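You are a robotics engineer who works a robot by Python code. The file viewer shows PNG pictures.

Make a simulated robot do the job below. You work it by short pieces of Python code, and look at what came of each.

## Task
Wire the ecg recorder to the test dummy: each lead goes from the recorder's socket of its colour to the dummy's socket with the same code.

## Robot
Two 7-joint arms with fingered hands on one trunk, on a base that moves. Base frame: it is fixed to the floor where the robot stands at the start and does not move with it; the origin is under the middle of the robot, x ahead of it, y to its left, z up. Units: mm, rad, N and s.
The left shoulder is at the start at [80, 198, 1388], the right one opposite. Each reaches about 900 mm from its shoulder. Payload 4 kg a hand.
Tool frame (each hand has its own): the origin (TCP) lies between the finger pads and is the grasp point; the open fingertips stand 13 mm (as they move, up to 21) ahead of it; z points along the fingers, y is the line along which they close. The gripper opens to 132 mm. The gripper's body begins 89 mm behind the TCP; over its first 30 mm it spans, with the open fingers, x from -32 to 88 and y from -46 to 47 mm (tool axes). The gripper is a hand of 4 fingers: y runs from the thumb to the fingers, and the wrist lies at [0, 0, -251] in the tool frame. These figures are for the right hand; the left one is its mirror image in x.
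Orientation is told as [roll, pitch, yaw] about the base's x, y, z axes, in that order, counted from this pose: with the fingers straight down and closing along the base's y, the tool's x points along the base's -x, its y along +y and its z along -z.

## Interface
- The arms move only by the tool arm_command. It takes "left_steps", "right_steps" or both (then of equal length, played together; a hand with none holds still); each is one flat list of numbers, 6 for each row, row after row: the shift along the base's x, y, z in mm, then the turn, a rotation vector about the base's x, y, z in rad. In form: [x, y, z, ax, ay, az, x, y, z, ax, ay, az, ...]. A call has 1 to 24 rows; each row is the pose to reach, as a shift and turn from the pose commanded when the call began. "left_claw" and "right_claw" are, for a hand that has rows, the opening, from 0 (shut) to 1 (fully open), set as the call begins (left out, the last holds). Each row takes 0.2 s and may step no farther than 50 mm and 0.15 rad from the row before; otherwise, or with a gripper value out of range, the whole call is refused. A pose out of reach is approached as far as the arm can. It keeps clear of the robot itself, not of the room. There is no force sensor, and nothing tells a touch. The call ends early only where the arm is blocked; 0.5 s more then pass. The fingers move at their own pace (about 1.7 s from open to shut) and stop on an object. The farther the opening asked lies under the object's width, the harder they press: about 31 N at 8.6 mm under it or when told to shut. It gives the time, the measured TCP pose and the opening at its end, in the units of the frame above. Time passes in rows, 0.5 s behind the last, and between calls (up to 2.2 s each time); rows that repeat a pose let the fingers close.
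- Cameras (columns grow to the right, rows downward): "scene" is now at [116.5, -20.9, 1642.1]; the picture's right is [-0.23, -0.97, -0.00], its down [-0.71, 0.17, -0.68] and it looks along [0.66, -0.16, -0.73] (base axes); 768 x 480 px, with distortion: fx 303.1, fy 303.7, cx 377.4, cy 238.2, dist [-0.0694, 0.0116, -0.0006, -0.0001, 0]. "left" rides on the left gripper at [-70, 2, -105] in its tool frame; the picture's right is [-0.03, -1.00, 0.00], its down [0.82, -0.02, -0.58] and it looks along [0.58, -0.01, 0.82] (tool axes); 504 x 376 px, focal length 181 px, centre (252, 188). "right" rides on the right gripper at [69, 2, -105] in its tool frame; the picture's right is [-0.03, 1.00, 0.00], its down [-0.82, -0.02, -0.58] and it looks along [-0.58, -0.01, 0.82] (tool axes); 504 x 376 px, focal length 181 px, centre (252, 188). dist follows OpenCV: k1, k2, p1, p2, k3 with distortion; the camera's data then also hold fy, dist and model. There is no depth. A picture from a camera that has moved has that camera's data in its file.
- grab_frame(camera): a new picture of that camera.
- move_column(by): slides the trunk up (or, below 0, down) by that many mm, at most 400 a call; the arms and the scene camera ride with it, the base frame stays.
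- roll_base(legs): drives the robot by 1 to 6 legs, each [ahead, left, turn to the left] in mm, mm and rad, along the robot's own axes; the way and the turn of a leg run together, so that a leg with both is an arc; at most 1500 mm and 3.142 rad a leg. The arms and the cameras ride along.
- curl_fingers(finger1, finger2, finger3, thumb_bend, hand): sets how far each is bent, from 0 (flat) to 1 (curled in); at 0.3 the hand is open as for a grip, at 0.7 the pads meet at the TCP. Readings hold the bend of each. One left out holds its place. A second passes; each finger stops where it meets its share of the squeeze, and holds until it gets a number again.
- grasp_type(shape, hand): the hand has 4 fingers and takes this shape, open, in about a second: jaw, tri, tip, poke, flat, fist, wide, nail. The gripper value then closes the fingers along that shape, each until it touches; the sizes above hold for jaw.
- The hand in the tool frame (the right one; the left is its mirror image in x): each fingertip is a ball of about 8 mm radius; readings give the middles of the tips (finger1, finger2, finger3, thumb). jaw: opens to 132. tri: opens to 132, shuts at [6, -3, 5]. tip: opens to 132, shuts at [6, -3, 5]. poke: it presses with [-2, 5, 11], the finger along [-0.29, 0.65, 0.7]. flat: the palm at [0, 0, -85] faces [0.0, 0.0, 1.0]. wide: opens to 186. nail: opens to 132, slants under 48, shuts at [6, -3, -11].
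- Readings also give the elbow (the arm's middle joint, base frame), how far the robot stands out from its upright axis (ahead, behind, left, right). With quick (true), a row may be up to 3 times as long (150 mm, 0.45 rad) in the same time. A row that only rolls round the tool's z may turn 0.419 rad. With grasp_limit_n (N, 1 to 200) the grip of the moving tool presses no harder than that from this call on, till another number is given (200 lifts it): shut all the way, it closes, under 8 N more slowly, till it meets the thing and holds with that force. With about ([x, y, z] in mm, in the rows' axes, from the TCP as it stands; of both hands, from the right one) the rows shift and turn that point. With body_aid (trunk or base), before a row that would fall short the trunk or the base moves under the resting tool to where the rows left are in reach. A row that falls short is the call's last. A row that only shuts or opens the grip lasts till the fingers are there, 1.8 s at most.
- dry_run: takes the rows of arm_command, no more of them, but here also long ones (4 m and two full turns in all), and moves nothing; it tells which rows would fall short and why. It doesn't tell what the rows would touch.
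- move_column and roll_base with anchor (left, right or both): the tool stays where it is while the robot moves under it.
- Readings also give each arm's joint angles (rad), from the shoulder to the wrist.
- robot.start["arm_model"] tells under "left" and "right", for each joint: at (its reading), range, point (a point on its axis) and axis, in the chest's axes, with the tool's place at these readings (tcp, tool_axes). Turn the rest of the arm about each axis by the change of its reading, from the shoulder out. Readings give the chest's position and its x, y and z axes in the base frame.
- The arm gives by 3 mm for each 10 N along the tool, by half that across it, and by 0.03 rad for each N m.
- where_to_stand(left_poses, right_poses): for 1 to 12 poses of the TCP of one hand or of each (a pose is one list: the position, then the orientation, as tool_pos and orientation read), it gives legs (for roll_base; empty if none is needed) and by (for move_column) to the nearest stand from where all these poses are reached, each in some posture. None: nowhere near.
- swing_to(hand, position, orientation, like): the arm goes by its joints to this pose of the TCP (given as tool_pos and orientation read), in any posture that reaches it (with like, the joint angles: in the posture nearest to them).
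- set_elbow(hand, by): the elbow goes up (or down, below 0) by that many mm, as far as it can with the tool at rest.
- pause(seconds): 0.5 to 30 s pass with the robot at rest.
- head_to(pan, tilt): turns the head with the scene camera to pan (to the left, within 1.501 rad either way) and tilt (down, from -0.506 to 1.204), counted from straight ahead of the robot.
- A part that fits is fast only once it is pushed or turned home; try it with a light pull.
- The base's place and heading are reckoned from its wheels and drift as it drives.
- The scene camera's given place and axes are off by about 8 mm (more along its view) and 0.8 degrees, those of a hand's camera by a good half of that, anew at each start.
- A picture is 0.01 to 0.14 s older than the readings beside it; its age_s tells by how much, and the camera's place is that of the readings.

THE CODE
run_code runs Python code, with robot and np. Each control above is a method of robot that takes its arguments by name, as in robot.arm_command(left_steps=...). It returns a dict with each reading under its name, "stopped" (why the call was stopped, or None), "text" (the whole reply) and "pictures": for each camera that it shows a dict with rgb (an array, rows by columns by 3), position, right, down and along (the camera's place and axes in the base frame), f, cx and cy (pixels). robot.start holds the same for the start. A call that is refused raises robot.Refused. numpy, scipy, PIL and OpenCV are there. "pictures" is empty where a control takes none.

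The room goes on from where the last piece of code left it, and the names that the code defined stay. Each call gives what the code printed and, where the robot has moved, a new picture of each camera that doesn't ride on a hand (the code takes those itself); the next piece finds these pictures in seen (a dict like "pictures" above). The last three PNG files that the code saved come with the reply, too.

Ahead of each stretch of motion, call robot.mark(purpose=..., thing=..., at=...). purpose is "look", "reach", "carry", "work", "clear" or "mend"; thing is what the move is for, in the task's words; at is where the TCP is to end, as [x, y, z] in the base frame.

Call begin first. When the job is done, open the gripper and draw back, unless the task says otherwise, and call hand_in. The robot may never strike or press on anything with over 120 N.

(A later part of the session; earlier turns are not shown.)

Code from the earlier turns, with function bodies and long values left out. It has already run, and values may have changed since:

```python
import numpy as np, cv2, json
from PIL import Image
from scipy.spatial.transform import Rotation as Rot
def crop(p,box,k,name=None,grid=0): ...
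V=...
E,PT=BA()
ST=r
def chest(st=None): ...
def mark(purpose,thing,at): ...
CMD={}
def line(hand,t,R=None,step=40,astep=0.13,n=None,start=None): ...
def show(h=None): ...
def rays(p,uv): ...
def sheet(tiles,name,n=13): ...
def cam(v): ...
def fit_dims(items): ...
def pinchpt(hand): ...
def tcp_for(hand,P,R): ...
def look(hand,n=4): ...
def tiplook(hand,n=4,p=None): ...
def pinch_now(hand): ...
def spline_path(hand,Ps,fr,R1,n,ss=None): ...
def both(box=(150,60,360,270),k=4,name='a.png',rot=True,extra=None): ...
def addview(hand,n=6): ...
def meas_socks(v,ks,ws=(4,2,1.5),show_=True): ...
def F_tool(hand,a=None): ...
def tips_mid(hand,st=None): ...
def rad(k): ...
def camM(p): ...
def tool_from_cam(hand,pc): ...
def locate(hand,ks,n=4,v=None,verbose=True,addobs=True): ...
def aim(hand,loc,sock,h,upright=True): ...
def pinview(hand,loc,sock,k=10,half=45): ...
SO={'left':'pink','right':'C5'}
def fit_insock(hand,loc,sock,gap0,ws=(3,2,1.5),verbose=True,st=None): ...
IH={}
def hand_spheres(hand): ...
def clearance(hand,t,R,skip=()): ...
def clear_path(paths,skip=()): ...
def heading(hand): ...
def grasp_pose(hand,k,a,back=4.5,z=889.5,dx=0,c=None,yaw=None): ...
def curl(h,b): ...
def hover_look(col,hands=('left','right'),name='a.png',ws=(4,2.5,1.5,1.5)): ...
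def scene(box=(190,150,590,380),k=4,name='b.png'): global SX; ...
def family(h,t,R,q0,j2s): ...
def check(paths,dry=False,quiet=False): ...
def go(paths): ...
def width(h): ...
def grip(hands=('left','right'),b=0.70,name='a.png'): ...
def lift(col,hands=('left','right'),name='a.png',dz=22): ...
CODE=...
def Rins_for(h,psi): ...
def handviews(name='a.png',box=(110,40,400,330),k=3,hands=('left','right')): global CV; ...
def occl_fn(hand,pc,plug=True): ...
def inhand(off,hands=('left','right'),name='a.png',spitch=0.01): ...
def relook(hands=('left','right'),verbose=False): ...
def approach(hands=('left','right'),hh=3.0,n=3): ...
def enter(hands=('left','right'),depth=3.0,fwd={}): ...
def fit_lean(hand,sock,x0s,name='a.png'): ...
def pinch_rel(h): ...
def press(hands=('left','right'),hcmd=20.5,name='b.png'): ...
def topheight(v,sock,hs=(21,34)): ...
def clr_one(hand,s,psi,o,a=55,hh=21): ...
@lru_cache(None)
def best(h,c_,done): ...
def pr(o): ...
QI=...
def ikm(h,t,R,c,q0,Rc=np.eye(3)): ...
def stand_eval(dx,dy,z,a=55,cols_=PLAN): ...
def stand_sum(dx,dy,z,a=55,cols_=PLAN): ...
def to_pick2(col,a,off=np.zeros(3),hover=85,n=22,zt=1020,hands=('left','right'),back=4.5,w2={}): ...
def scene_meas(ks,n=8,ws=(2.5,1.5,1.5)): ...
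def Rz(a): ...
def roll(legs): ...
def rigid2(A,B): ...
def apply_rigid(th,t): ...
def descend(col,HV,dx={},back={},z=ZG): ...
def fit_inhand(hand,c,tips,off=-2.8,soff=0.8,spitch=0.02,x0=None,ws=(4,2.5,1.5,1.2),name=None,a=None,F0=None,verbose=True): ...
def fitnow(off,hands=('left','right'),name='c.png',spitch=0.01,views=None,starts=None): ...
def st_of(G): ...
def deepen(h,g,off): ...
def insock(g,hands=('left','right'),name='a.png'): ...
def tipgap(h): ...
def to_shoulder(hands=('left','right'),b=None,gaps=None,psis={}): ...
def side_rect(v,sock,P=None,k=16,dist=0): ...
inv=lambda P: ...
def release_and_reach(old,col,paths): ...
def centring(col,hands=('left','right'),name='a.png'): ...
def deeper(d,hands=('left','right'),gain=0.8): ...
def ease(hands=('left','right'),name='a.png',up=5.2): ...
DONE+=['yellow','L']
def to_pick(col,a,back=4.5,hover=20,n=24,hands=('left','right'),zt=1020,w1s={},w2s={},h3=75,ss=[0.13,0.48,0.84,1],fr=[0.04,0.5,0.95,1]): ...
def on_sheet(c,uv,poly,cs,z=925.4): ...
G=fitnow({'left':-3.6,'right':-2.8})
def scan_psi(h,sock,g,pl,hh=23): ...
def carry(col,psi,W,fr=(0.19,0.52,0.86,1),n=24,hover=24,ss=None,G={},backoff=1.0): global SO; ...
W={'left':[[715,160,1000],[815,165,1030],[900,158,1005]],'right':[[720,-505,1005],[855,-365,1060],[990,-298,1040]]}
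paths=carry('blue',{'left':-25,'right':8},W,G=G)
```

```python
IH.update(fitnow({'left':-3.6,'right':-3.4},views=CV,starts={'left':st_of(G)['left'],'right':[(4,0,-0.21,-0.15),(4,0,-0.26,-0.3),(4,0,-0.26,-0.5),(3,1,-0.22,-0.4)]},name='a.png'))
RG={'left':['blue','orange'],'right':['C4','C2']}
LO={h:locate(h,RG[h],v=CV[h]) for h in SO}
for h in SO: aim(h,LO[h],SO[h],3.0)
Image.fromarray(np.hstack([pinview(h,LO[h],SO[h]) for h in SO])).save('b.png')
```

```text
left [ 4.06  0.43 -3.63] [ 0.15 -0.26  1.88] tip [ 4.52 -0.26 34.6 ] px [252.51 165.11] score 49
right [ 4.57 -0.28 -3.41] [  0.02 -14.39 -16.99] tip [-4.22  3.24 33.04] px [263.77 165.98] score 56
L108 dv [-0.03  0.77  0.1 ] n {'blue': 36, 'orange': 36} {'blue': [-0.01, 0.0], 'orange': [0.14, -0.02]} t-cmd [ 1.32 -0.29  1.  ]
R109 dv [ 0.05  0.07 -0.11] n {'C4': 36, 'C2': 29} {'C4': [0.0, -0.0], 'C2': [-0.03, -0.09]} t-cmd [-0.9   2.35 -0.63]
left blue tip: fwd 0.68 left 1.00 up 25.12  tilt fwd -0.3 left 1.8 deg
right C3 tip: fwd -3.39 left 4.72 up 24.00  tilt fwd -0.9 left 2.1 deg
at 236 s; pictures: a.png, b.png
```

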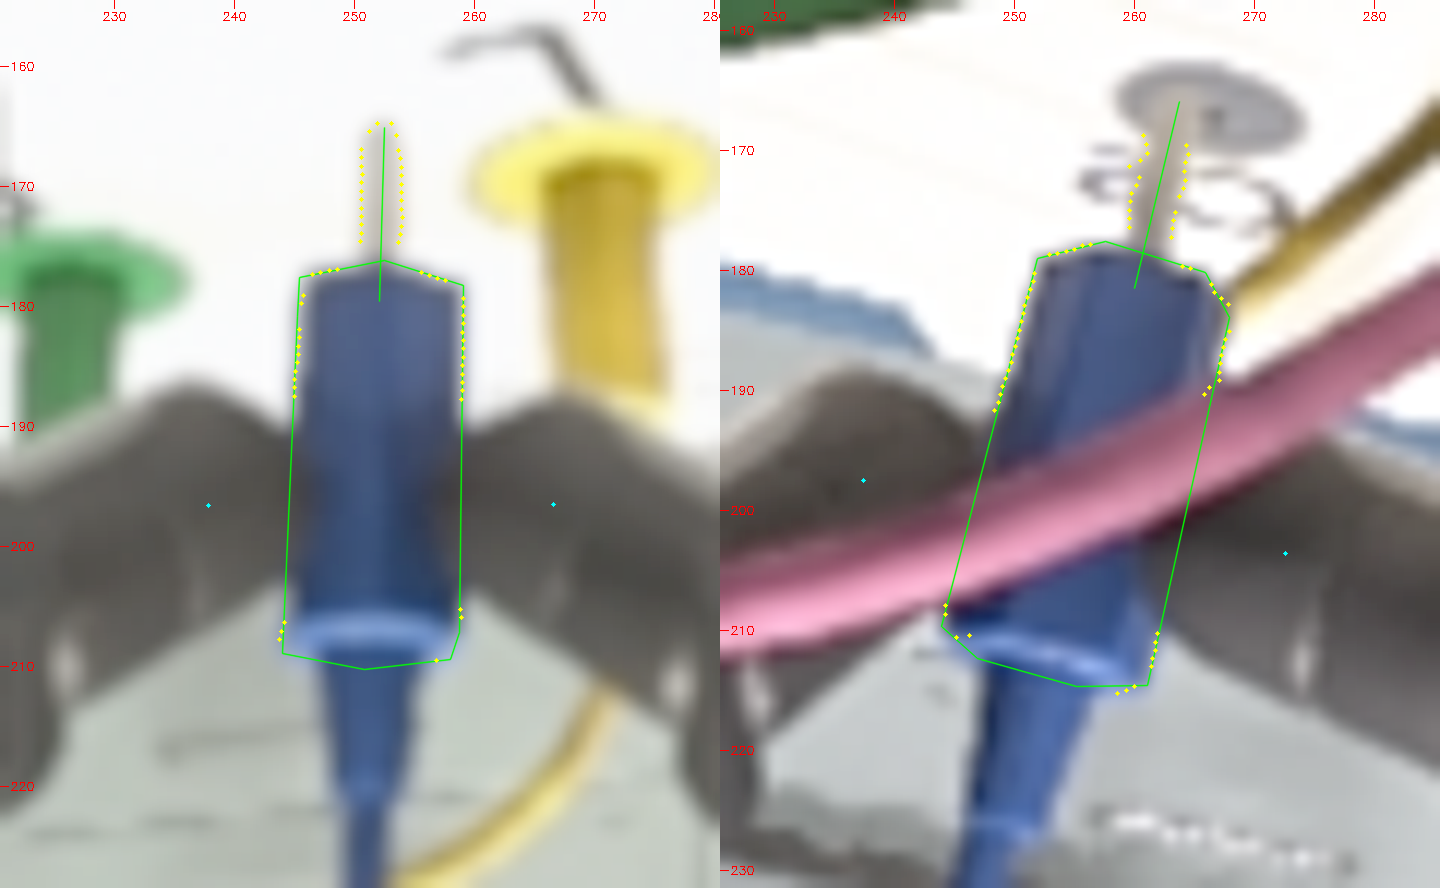

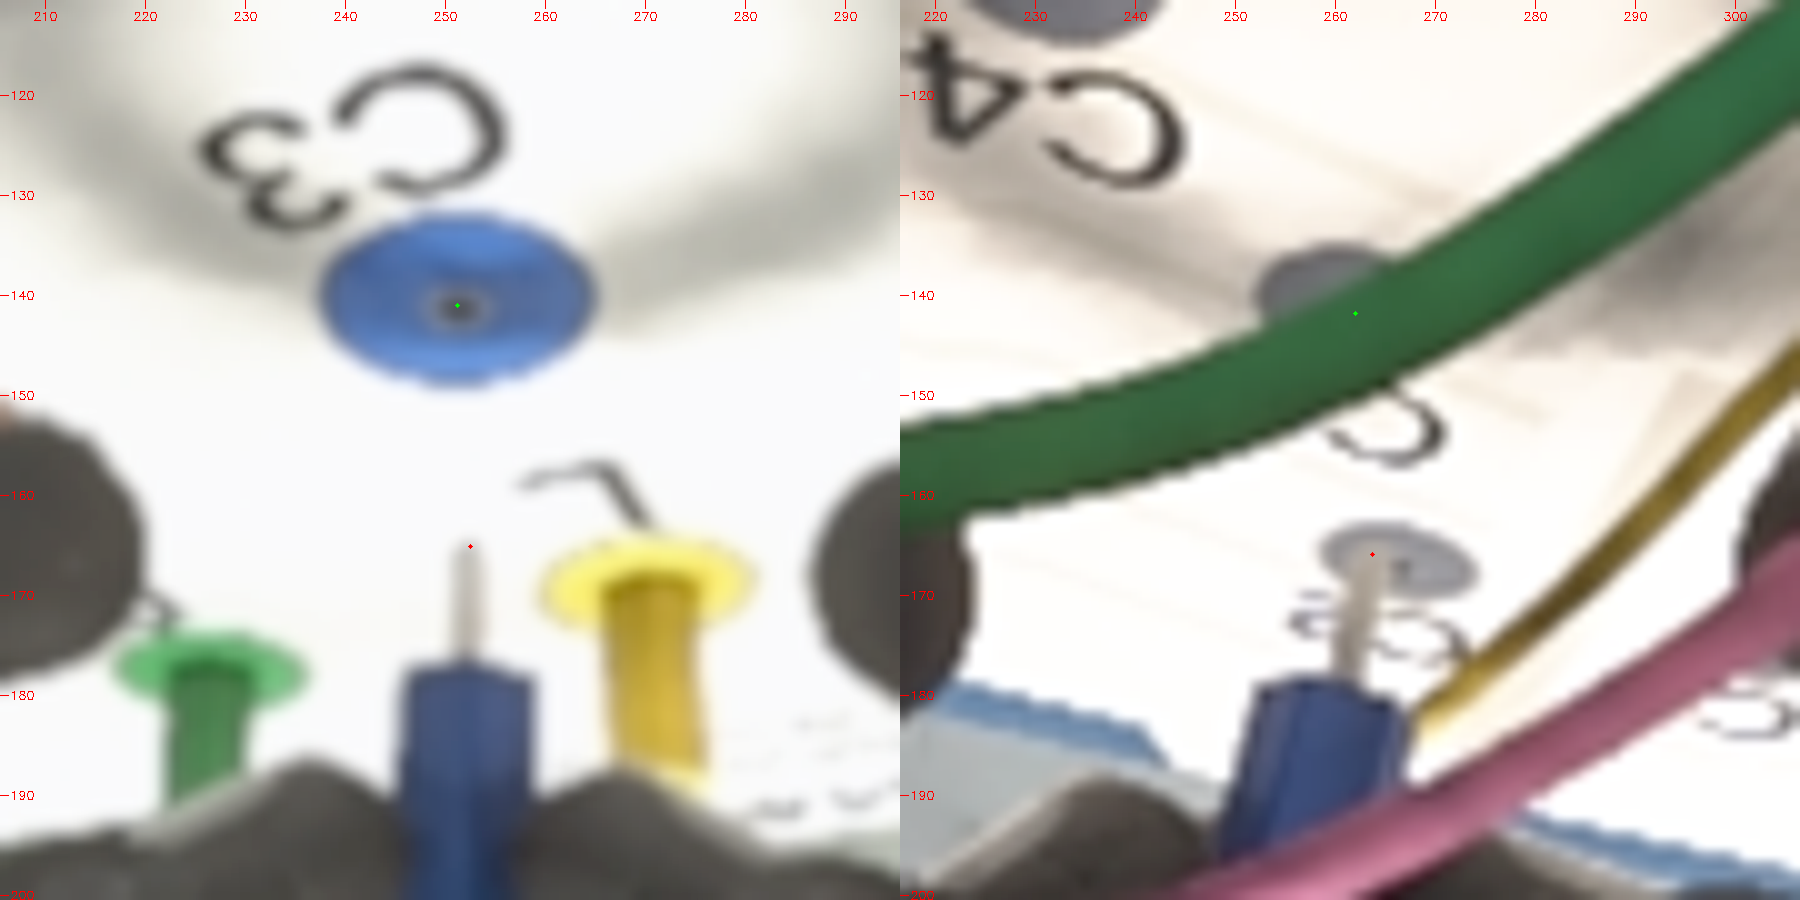

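```python
IH['left']=deepen('left',IH['left'],-3.8); RG['right']=['C3','C4']
approach()
Image.fromarray(np.hstack([crop(LO['right']['cam'],(90,40,420,330),4)[::-1,::-1]])).save('b.png')
```

```text
left blue tip: fwd 0.85 left 1.00 up 25.03  tilt fwd -0.3 left 1.8 deg
right C3 tip: fwd -3.39 left 4.72 up 24.00  tilt fwd -0.9 left 2.1 deg
L110 dv [ 0.06  1.05 -0.16] n {'blue': 32, 'orange': 36} {'blue': [0.0, 0.0], 'orange': [0.22, -0.4]} t-cmd [ 1.85 -0.54  2.43]
R111 dv [-0.21  0.16  0.  ] n {'C3': 32, 'C4': 36} {'C3': [-0.06, 0.02], 'C4': [0.2, -0.11]} t-cmd [-0.61  1.09  0.34]
left blue tip: fwd 0.62 left 0.05 up 4.46  tilt fwd 0.1 left 0.1 deg
right C3 tip: fwd 0.49 left -1.17 up 3.90  tilt fwd -0.2 left -0.1 deg
at 238 s; pictures: scene, a.png, b.png
```

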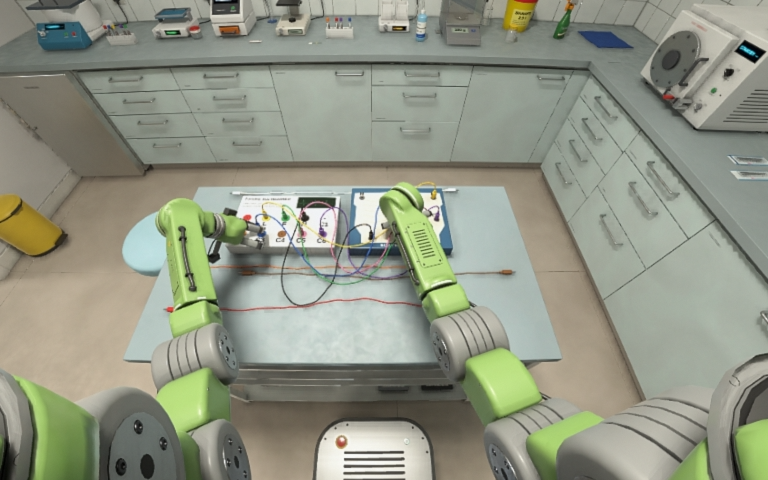

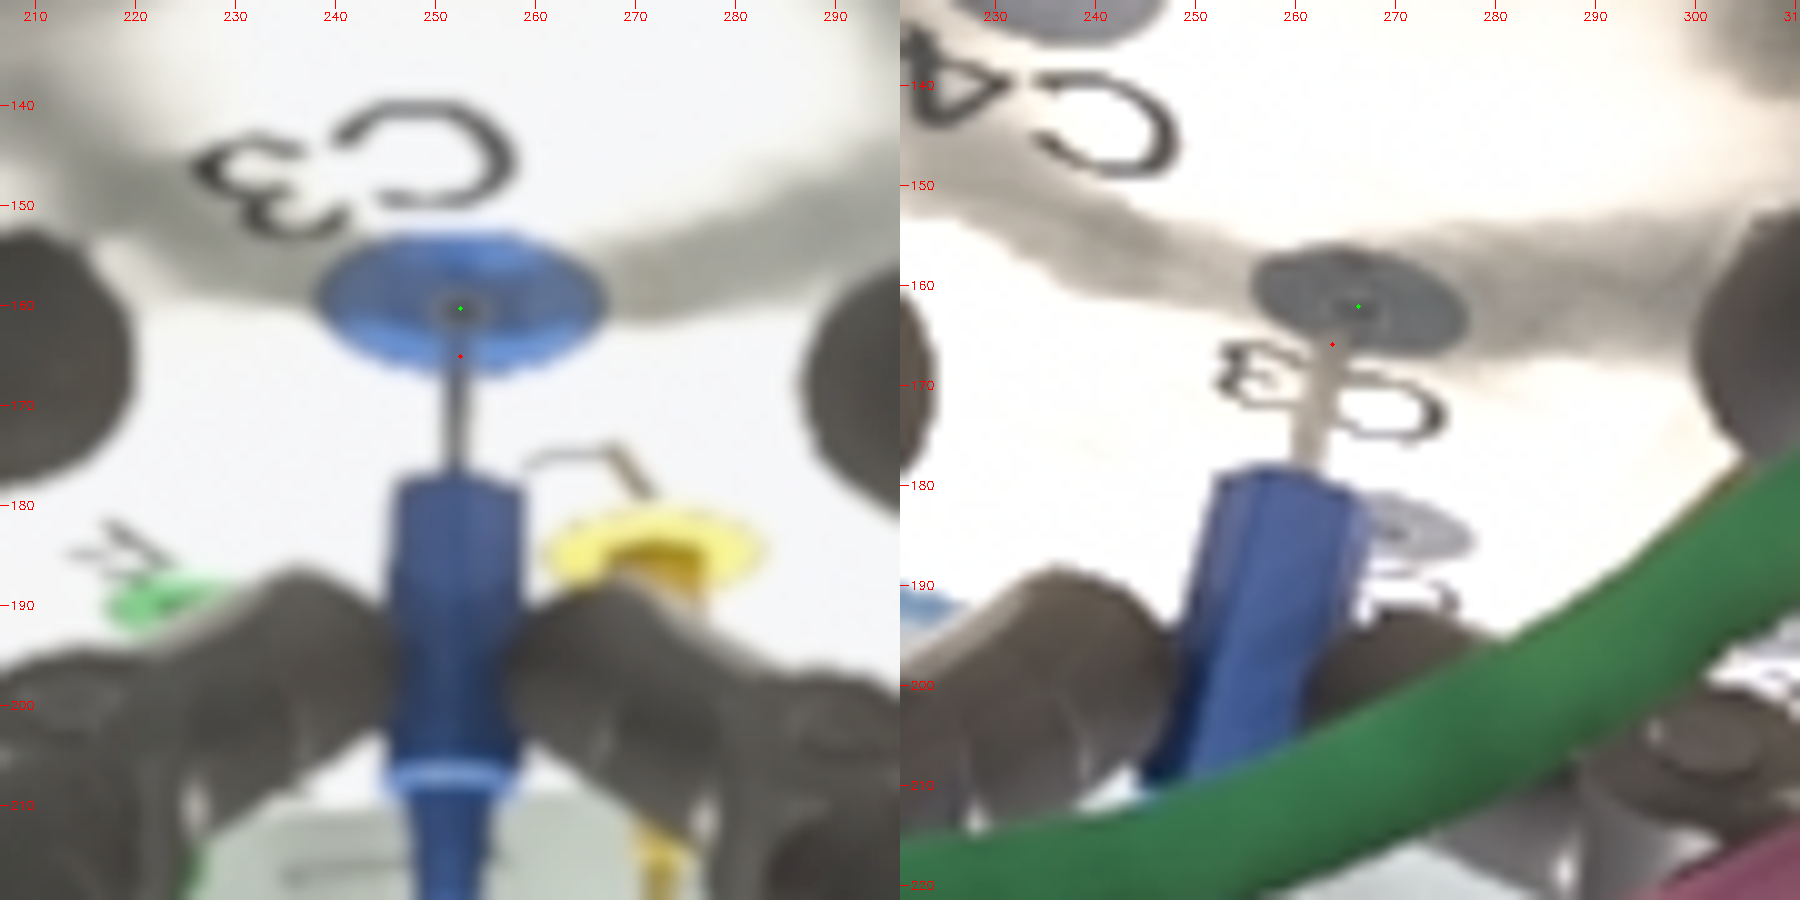

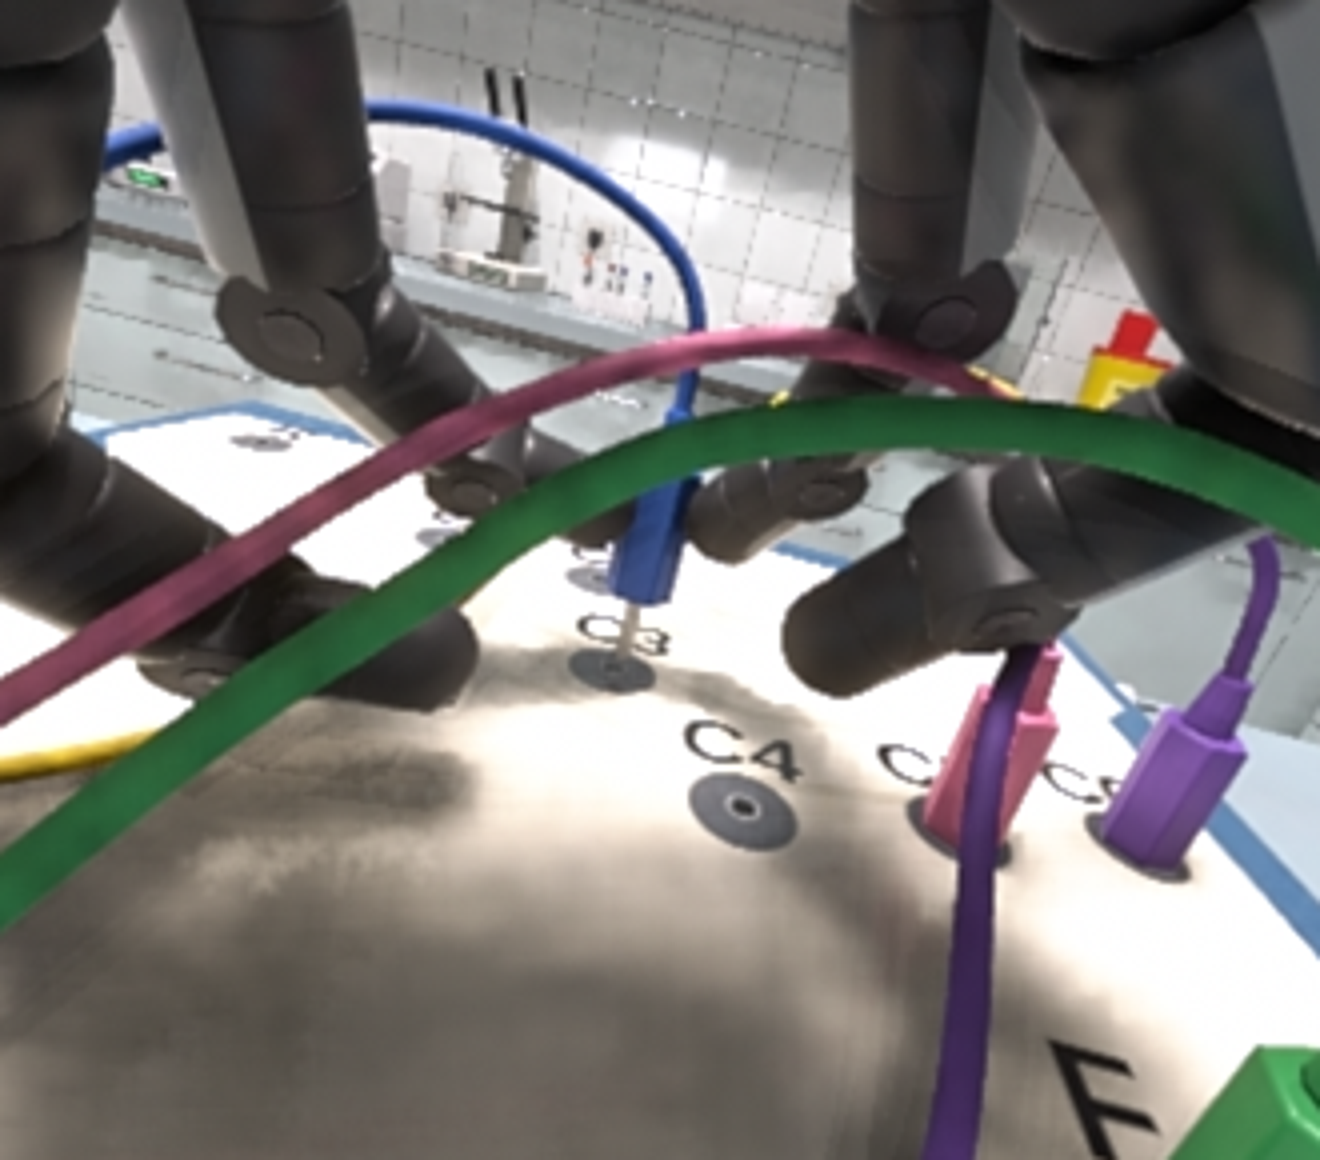

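```python
enter(depth=5,fwd={'left':0,'right':0.3})
```

```text
left blue tip: fwd 0.62 left 0.05 up 4.46  tilt fwd 0.1 left 0.1 deg
right C3 tip: fwd 0.49 left -1.17 up 3.90  tilt fwd -0.2 left -0.1 deg
left blue tip: fwd -2.10 left -1.16 up -3.51  tilt fwd -0.1 left 0.1 deg
   lag [-0.48 -0.71  3.98] width 22.9
right C3 tip: fwd 0.63 left 0.50 up -3.61  tilt fwd 0.0 left -0.0 deg
   lag [-0.26  1.53  1.66] width 24.6
at 239 s; pictures: scene, a.png
```

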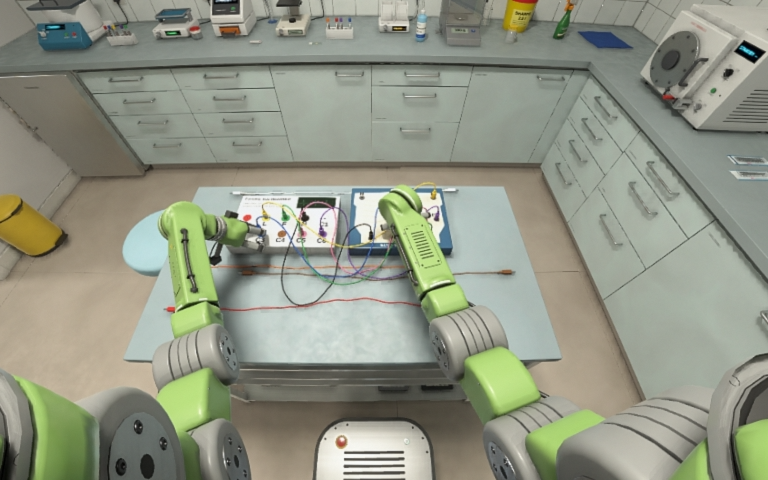

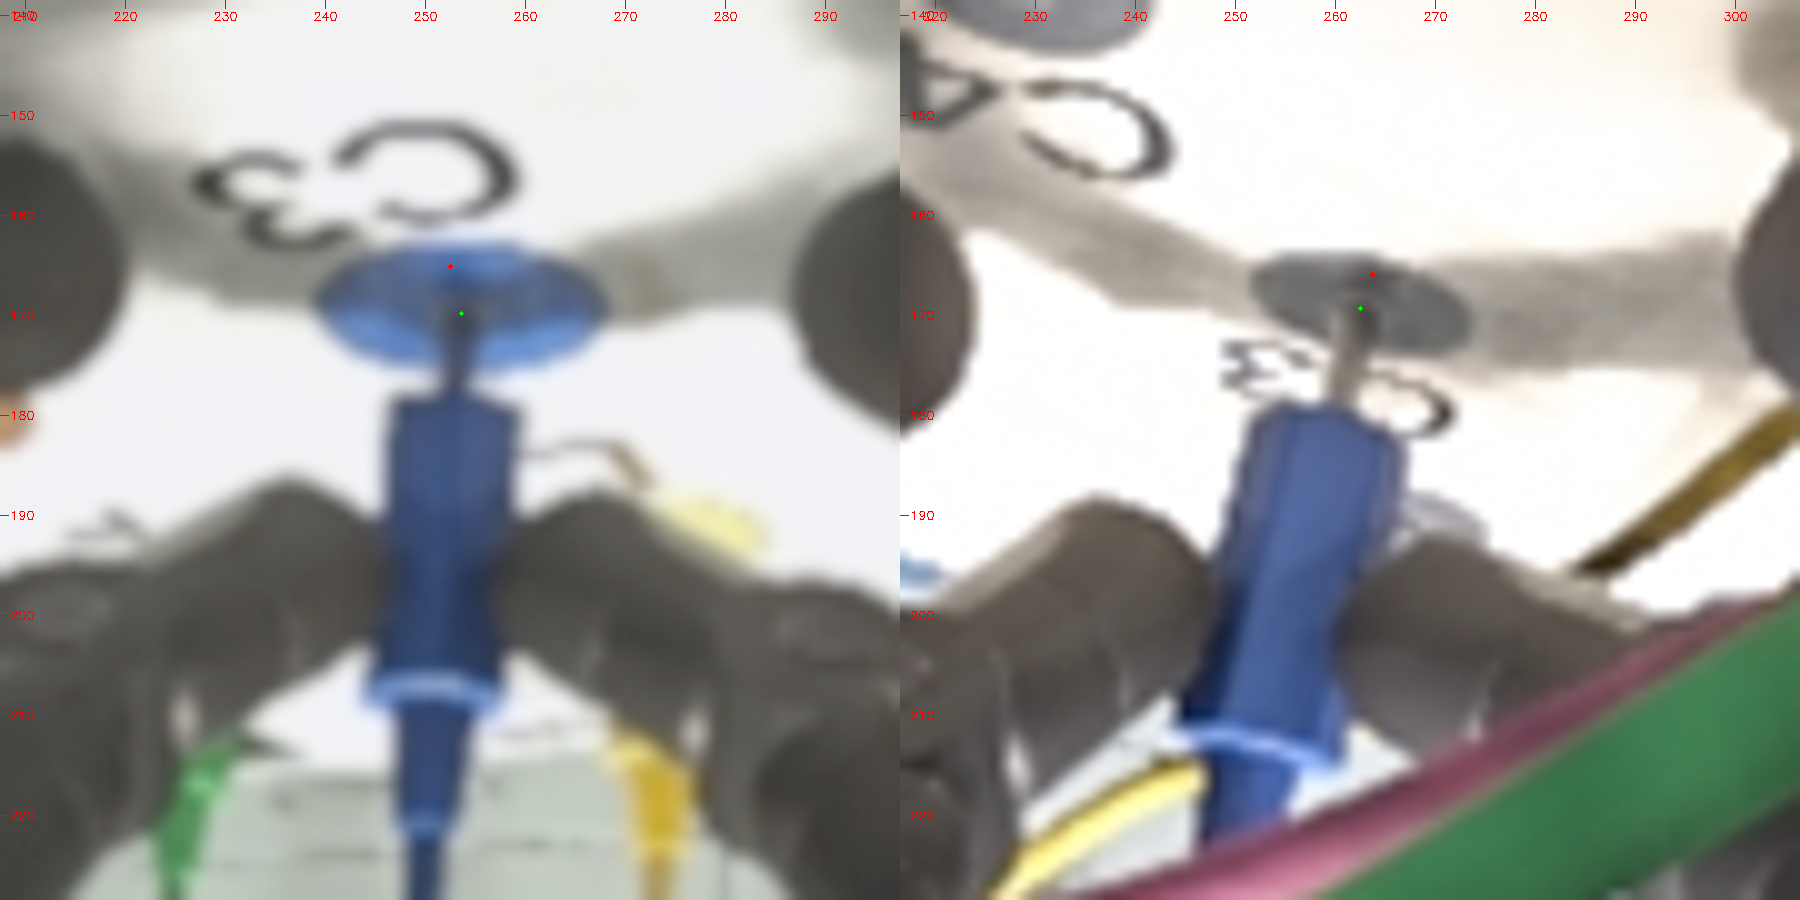

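```python
deeper({'left':4.0,'right':3.5},gain=0.6)
```

```text
left blue tip: fwd 0.06 left -0.86 up -7.31  tilt fwd 0.0 left -0.0 deg
   lag [-0.   -1.25  4.15] width 22.9
right C3 tip: fwd 1.30 left 0.88 up -5.67  tilt fwd 0.1 left 0.0 deg
   lag [0.69 1.98 3.07] width 24.5
{'left': np.float64(6.691743269839549), 'right': np.float64(8.331500680397994)}
left blue gap 6.98 pitch,yaw,roll [ 0.01 -2.39 -2.86] side 0.04 | pinch fwd -3.8 left -0.4 up 23.3 width 22.9
right C3 gap 10.12 pitch,yaw,roll [-0.38  0.51  0.39] side 0.14 | pinch fwd -1.4 left -1.6 up 25.7 width 24.5
at 240 s; pictures: scene, a.png
```

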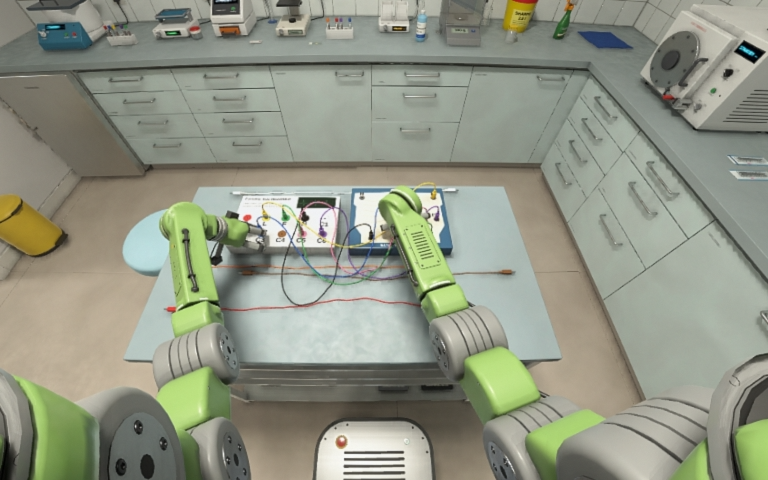

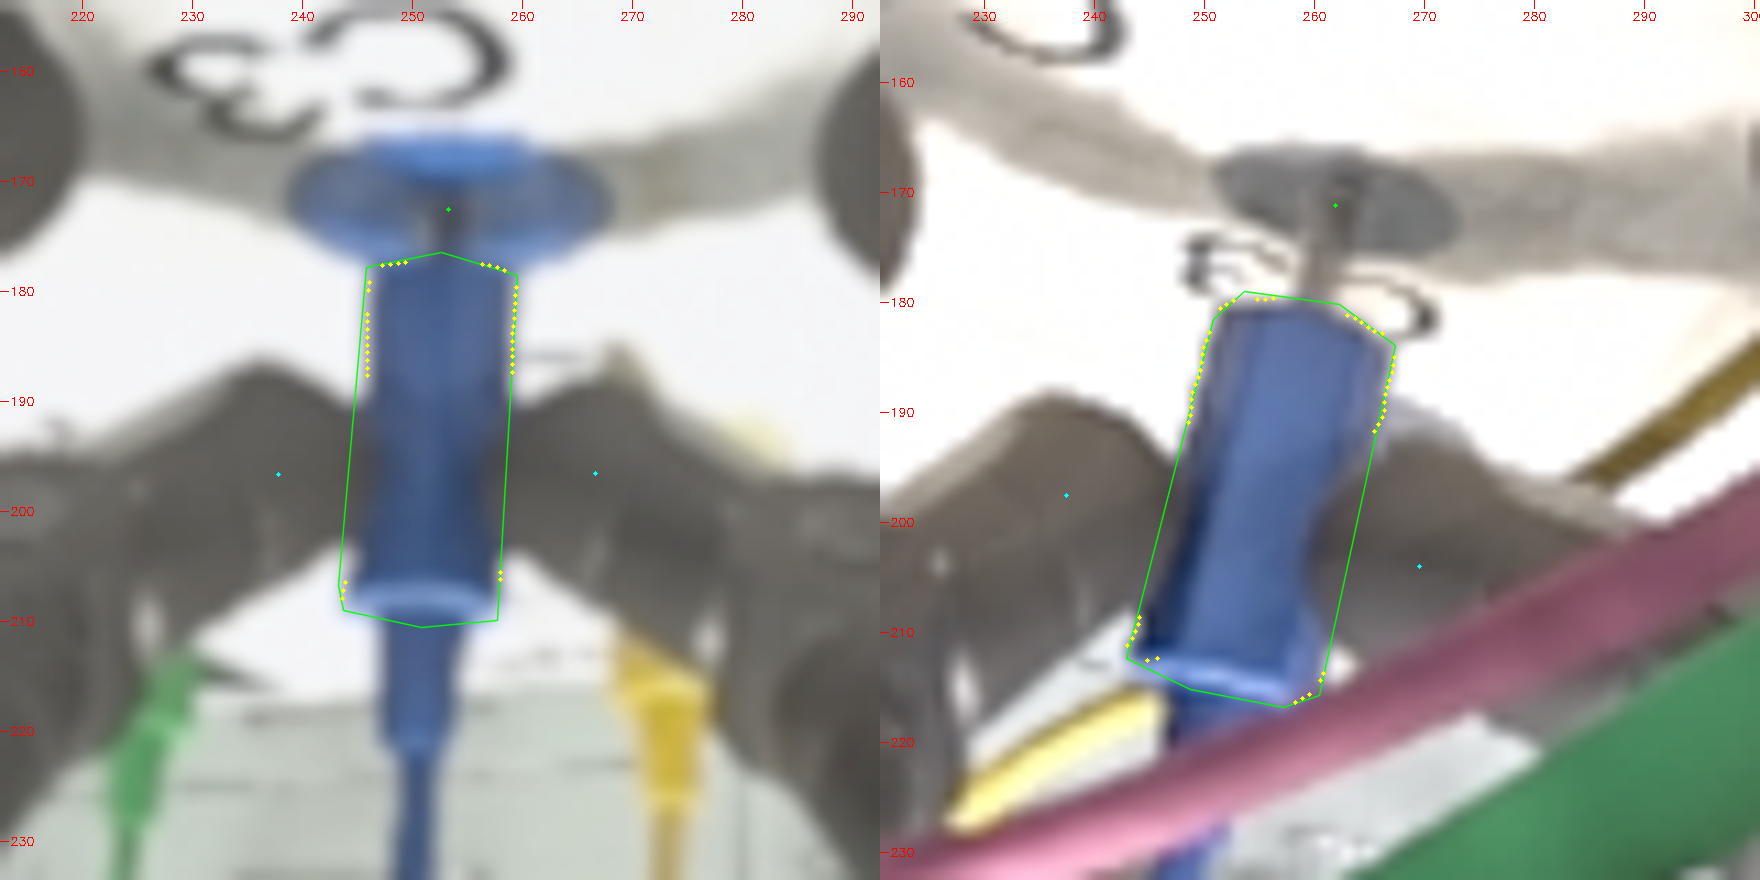

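```python
to_shoulder(b=33,psis={'left':-25,'right':4})
Image.fromarray(np.hstack([crop(LO['right']['cam'],(90,40,420,330),4)[::-1,::-1]])).save('b.png')
```

```text
left pinch [ 0.17 -0.13 39.76]
right pinch [-0.15 -0.64 42.55]
left blue gap 6.73 pitch,yaw,roll [-0.36 -1.41 11.31] side 0.51 | pinch fwd -0.2 left 0.1 up 39.7 width 36.8
right C3 gap 10.25 pitch,yaw,roll [ 0.04  1.78 27.81] side -0.31 | pinch fwd -0.6 left -0.3 up 43.2 width 35.5
at 243 s; pictures: scene, a.png, b.png
```

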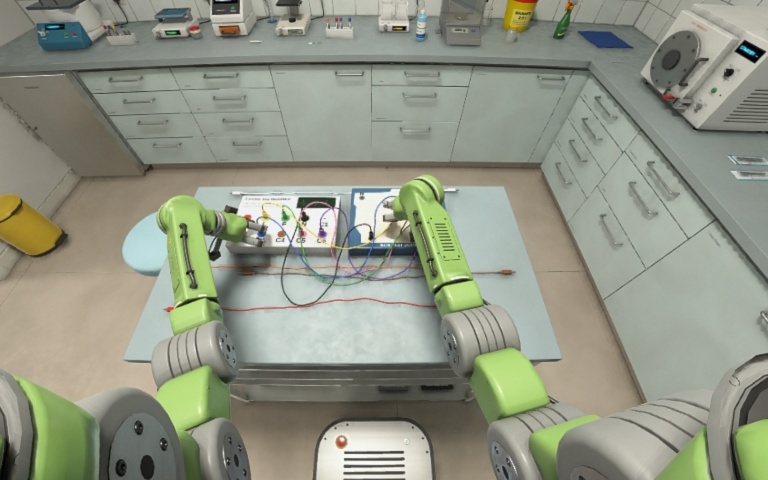

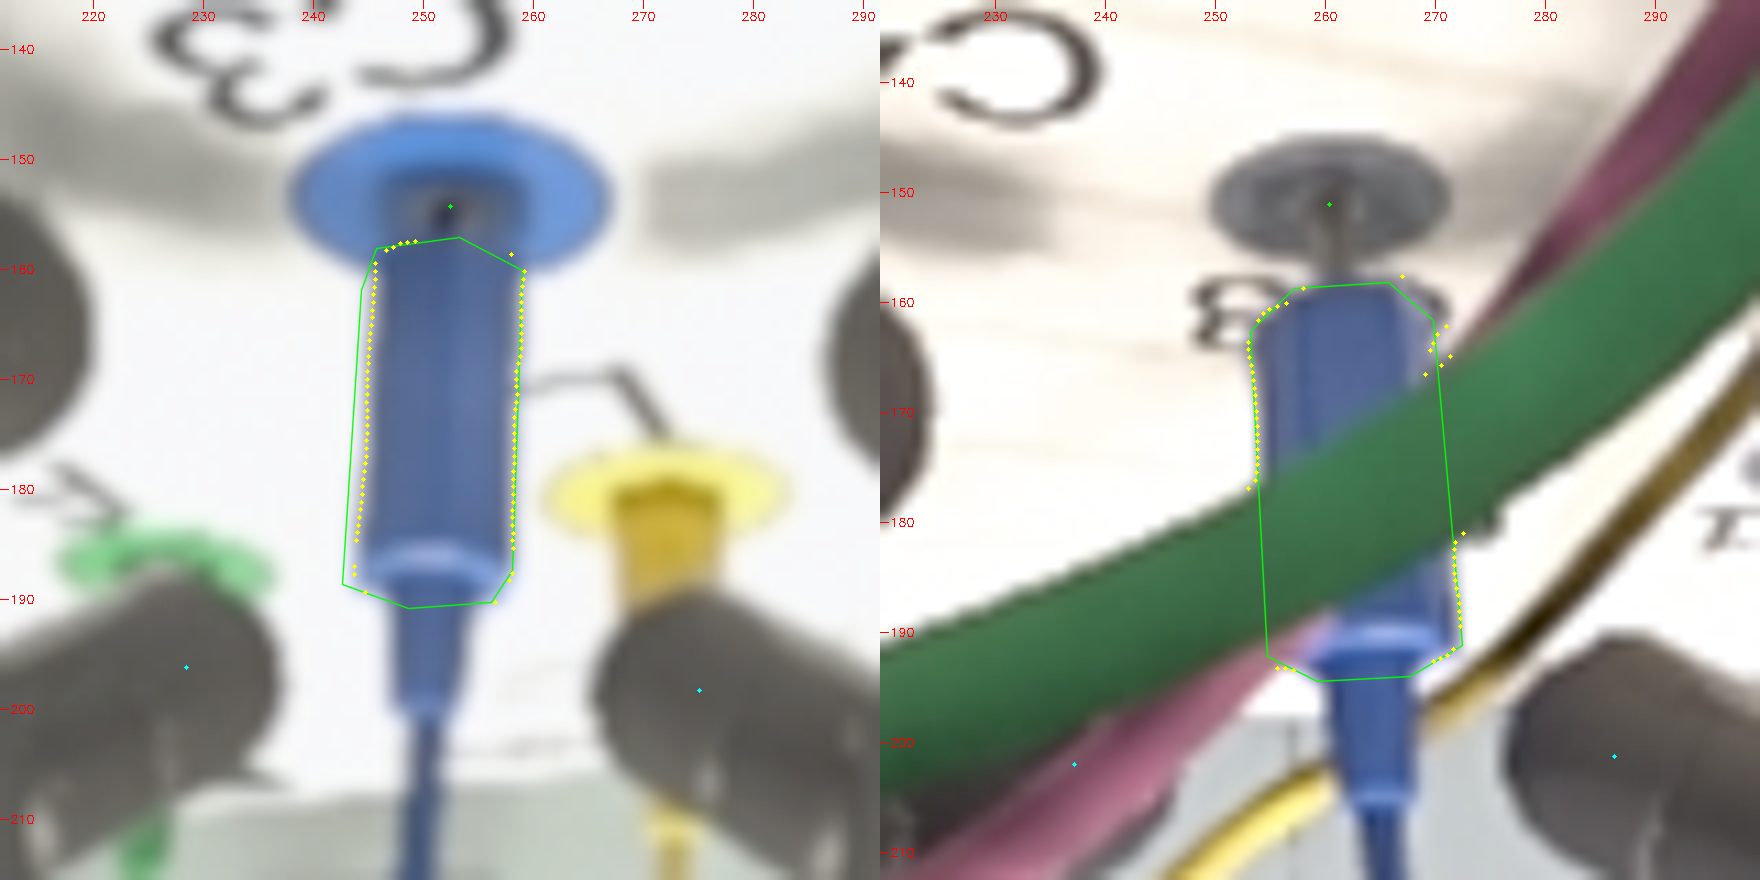

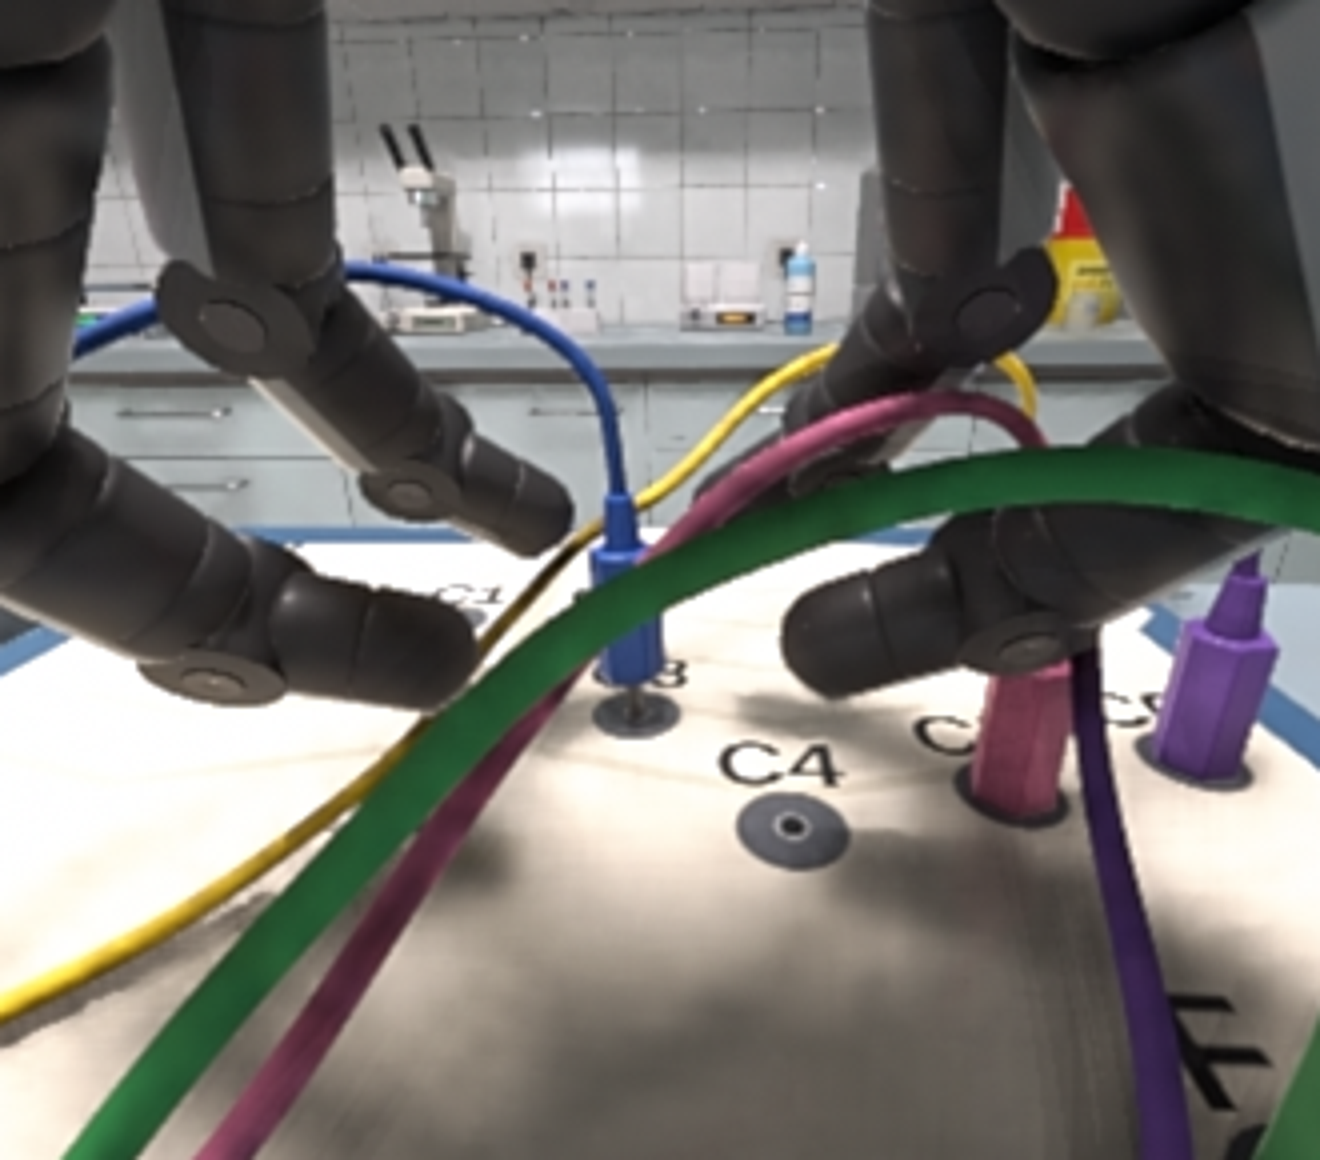

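```python
press()
print([topheight(LO[h]['v'],SO[h]) for h in SO])
```

```text
[18.0, 18.3]
left pinch [ 0.72 -0.04 29.98] lag 10.4
right pinch [-0.42 -0.86 29.96] lag 10.0
left blue gap -0.94 pitch,yaw,roll [-0.03 -0.92 -2.28] side -0.59 | pinch fwd 0.3 left 0.0 up 29.5 width 16.9
right C3 gap 2.32 pitch,yaw,roll [ 0.13 -0.25 33.6 ] side -0.18 | pinch fwd -1.1 left -0.7 up 30.6 width 18.3
[25.2, 26.2]
at 247 s; pictures: scene, b.png
```

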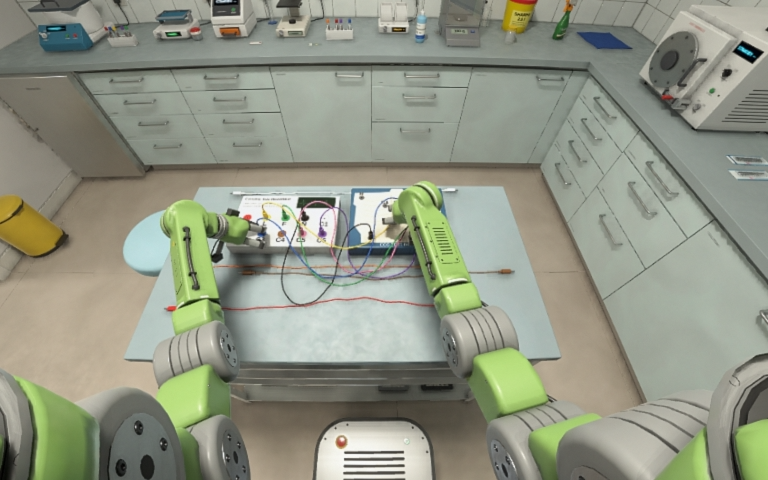

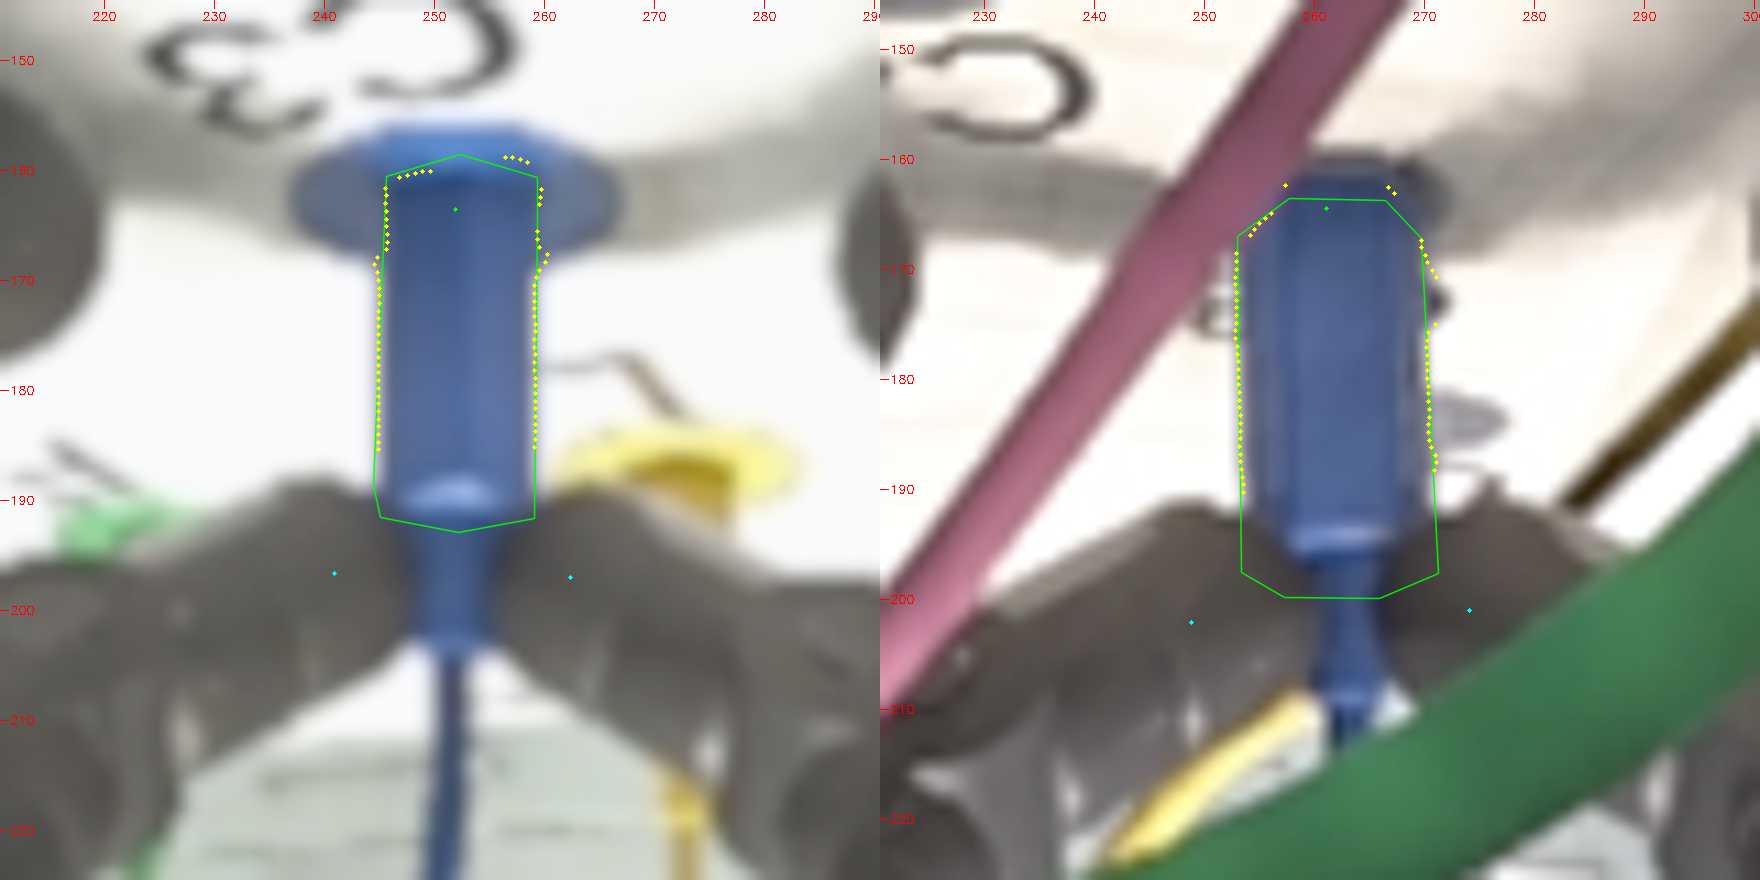

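```python
ease()
paths=to_pick('brown',np.radians(57),w1s={'right':(8,62),'left':(35,30)},w2s={'right':[950,-430,1045],'left':[880,175,1000]},h3=70,fr=[0.02,0.42,0.95,1],ss=[0.15,0.46,0.84,1])
clear_path(paths,skip=('blue','C3')); print(check(paths))
print([ (t+R@pinchpt('right')).round().tolist() for t,R in paths['right'][:12]])
```

```text
pressed [25.2, 26.2]
pulled [25.0, 21.3] [array([ 1.54,  0.03, 34.85]), array([-0.92,  0.25, 37.04])]
left {'table': '21@23', 'box': '10@23', 'plugs': '55@0'}
right {'table': '21@23', 'box': '43@0', 'plugs': '33@0'}
hands apart 216
left 24 step 16 0.132 ik 0.4 min [-0.1  -0.11  0.69  0.61 -0.37 -2.14 -2.36] max [ 0.49  0.12  1.15  0.81  0.95 -1.6  -1.97] end [-0.1   0.12  0.69  0.61 -0.37 -1.92 -2.33] | trunk margin 50 row 5
right 24 step 28 0.146 ik 0.4 min [-0.2   0.02  0.69  0.59 -0.41 -2.26 -2.43] max [-0.02  0.19  1.11  0.74  0.49 -1.36 -1.04] end [-0.05  0.11  0.69  0.62 -0.41 -1.84 -2.41] | trunk margin 65 row 20
True
[[1029.0, -292.0, 983.0], [1026.0, -292.0, 1003.0], [1023.0, -292.0, 1018.0], [1020.0, -294.0, 1025.0], [1014.0, -302.0, 1030.0], [1005.0, -317.0, 1034.0], [995.0, -338.0, 1038.0], [984.0, -362.0, 1041.0], [973.0, -386.0, 1043.0], [961.0, -409.0, 1045.0], [950.0, -429.0, 1045.0], [939.0, -448.0, 1043.0]]
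at 250 s; pictures: scene, a.png
```

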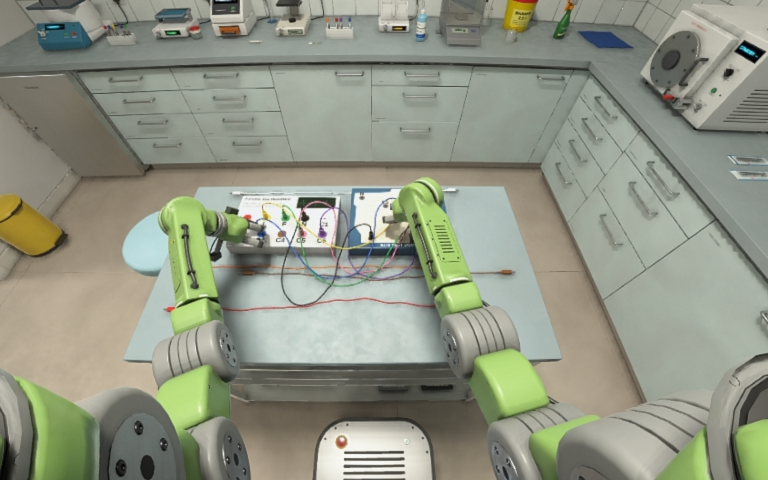

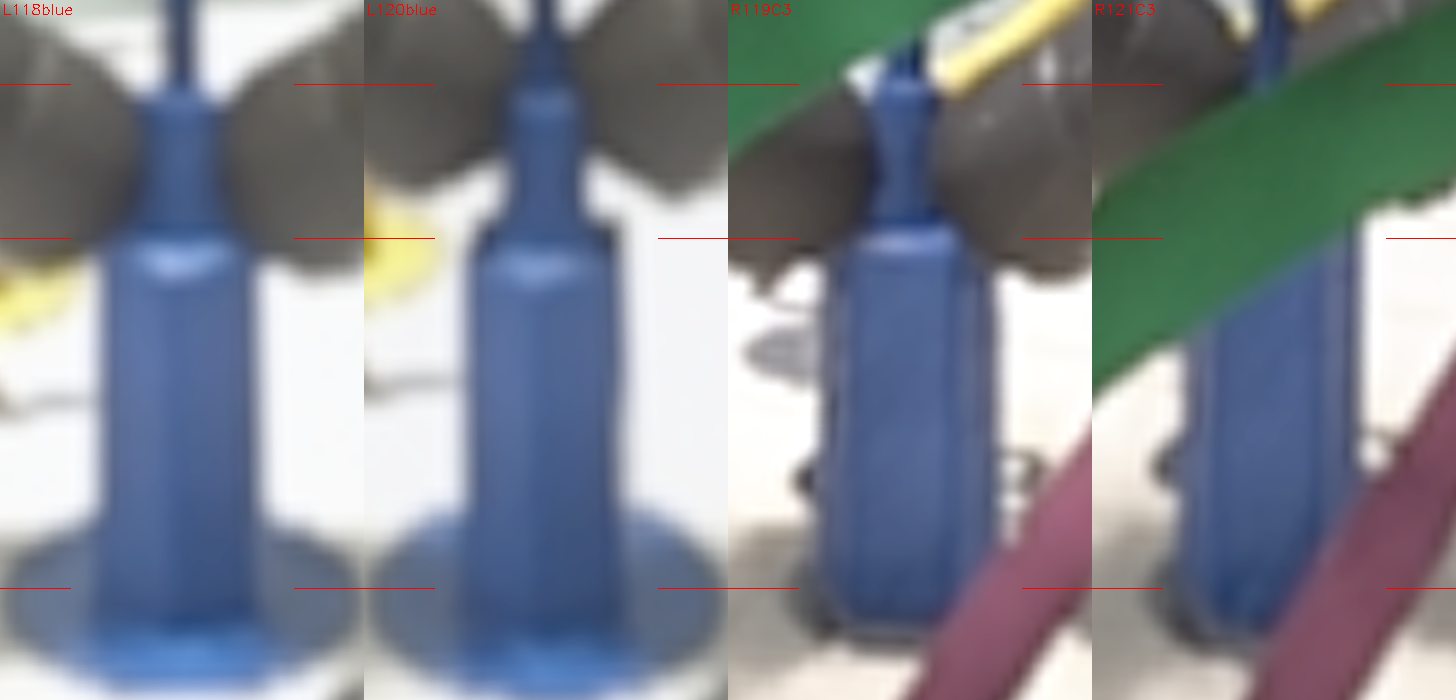

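```python
DONE+=['blue','C3']
rest={h:p[11:] for h,p in paths.items()}
mark('clear','blue lead',paths['right'][10][0])
for h in paths: curl(h,0.65)
go({h:p[:11] for h,p in paths.items()})
v=addview('right',2); Image.fromarray(V[v][2]['rgb'][::-1,::-1]).resize((1512,1128),Image.BICUBIC).save('a.png')
scene((280,150,500,310),8)
```

```text
at 255 s; pictures: scene, a.png, b.png
```

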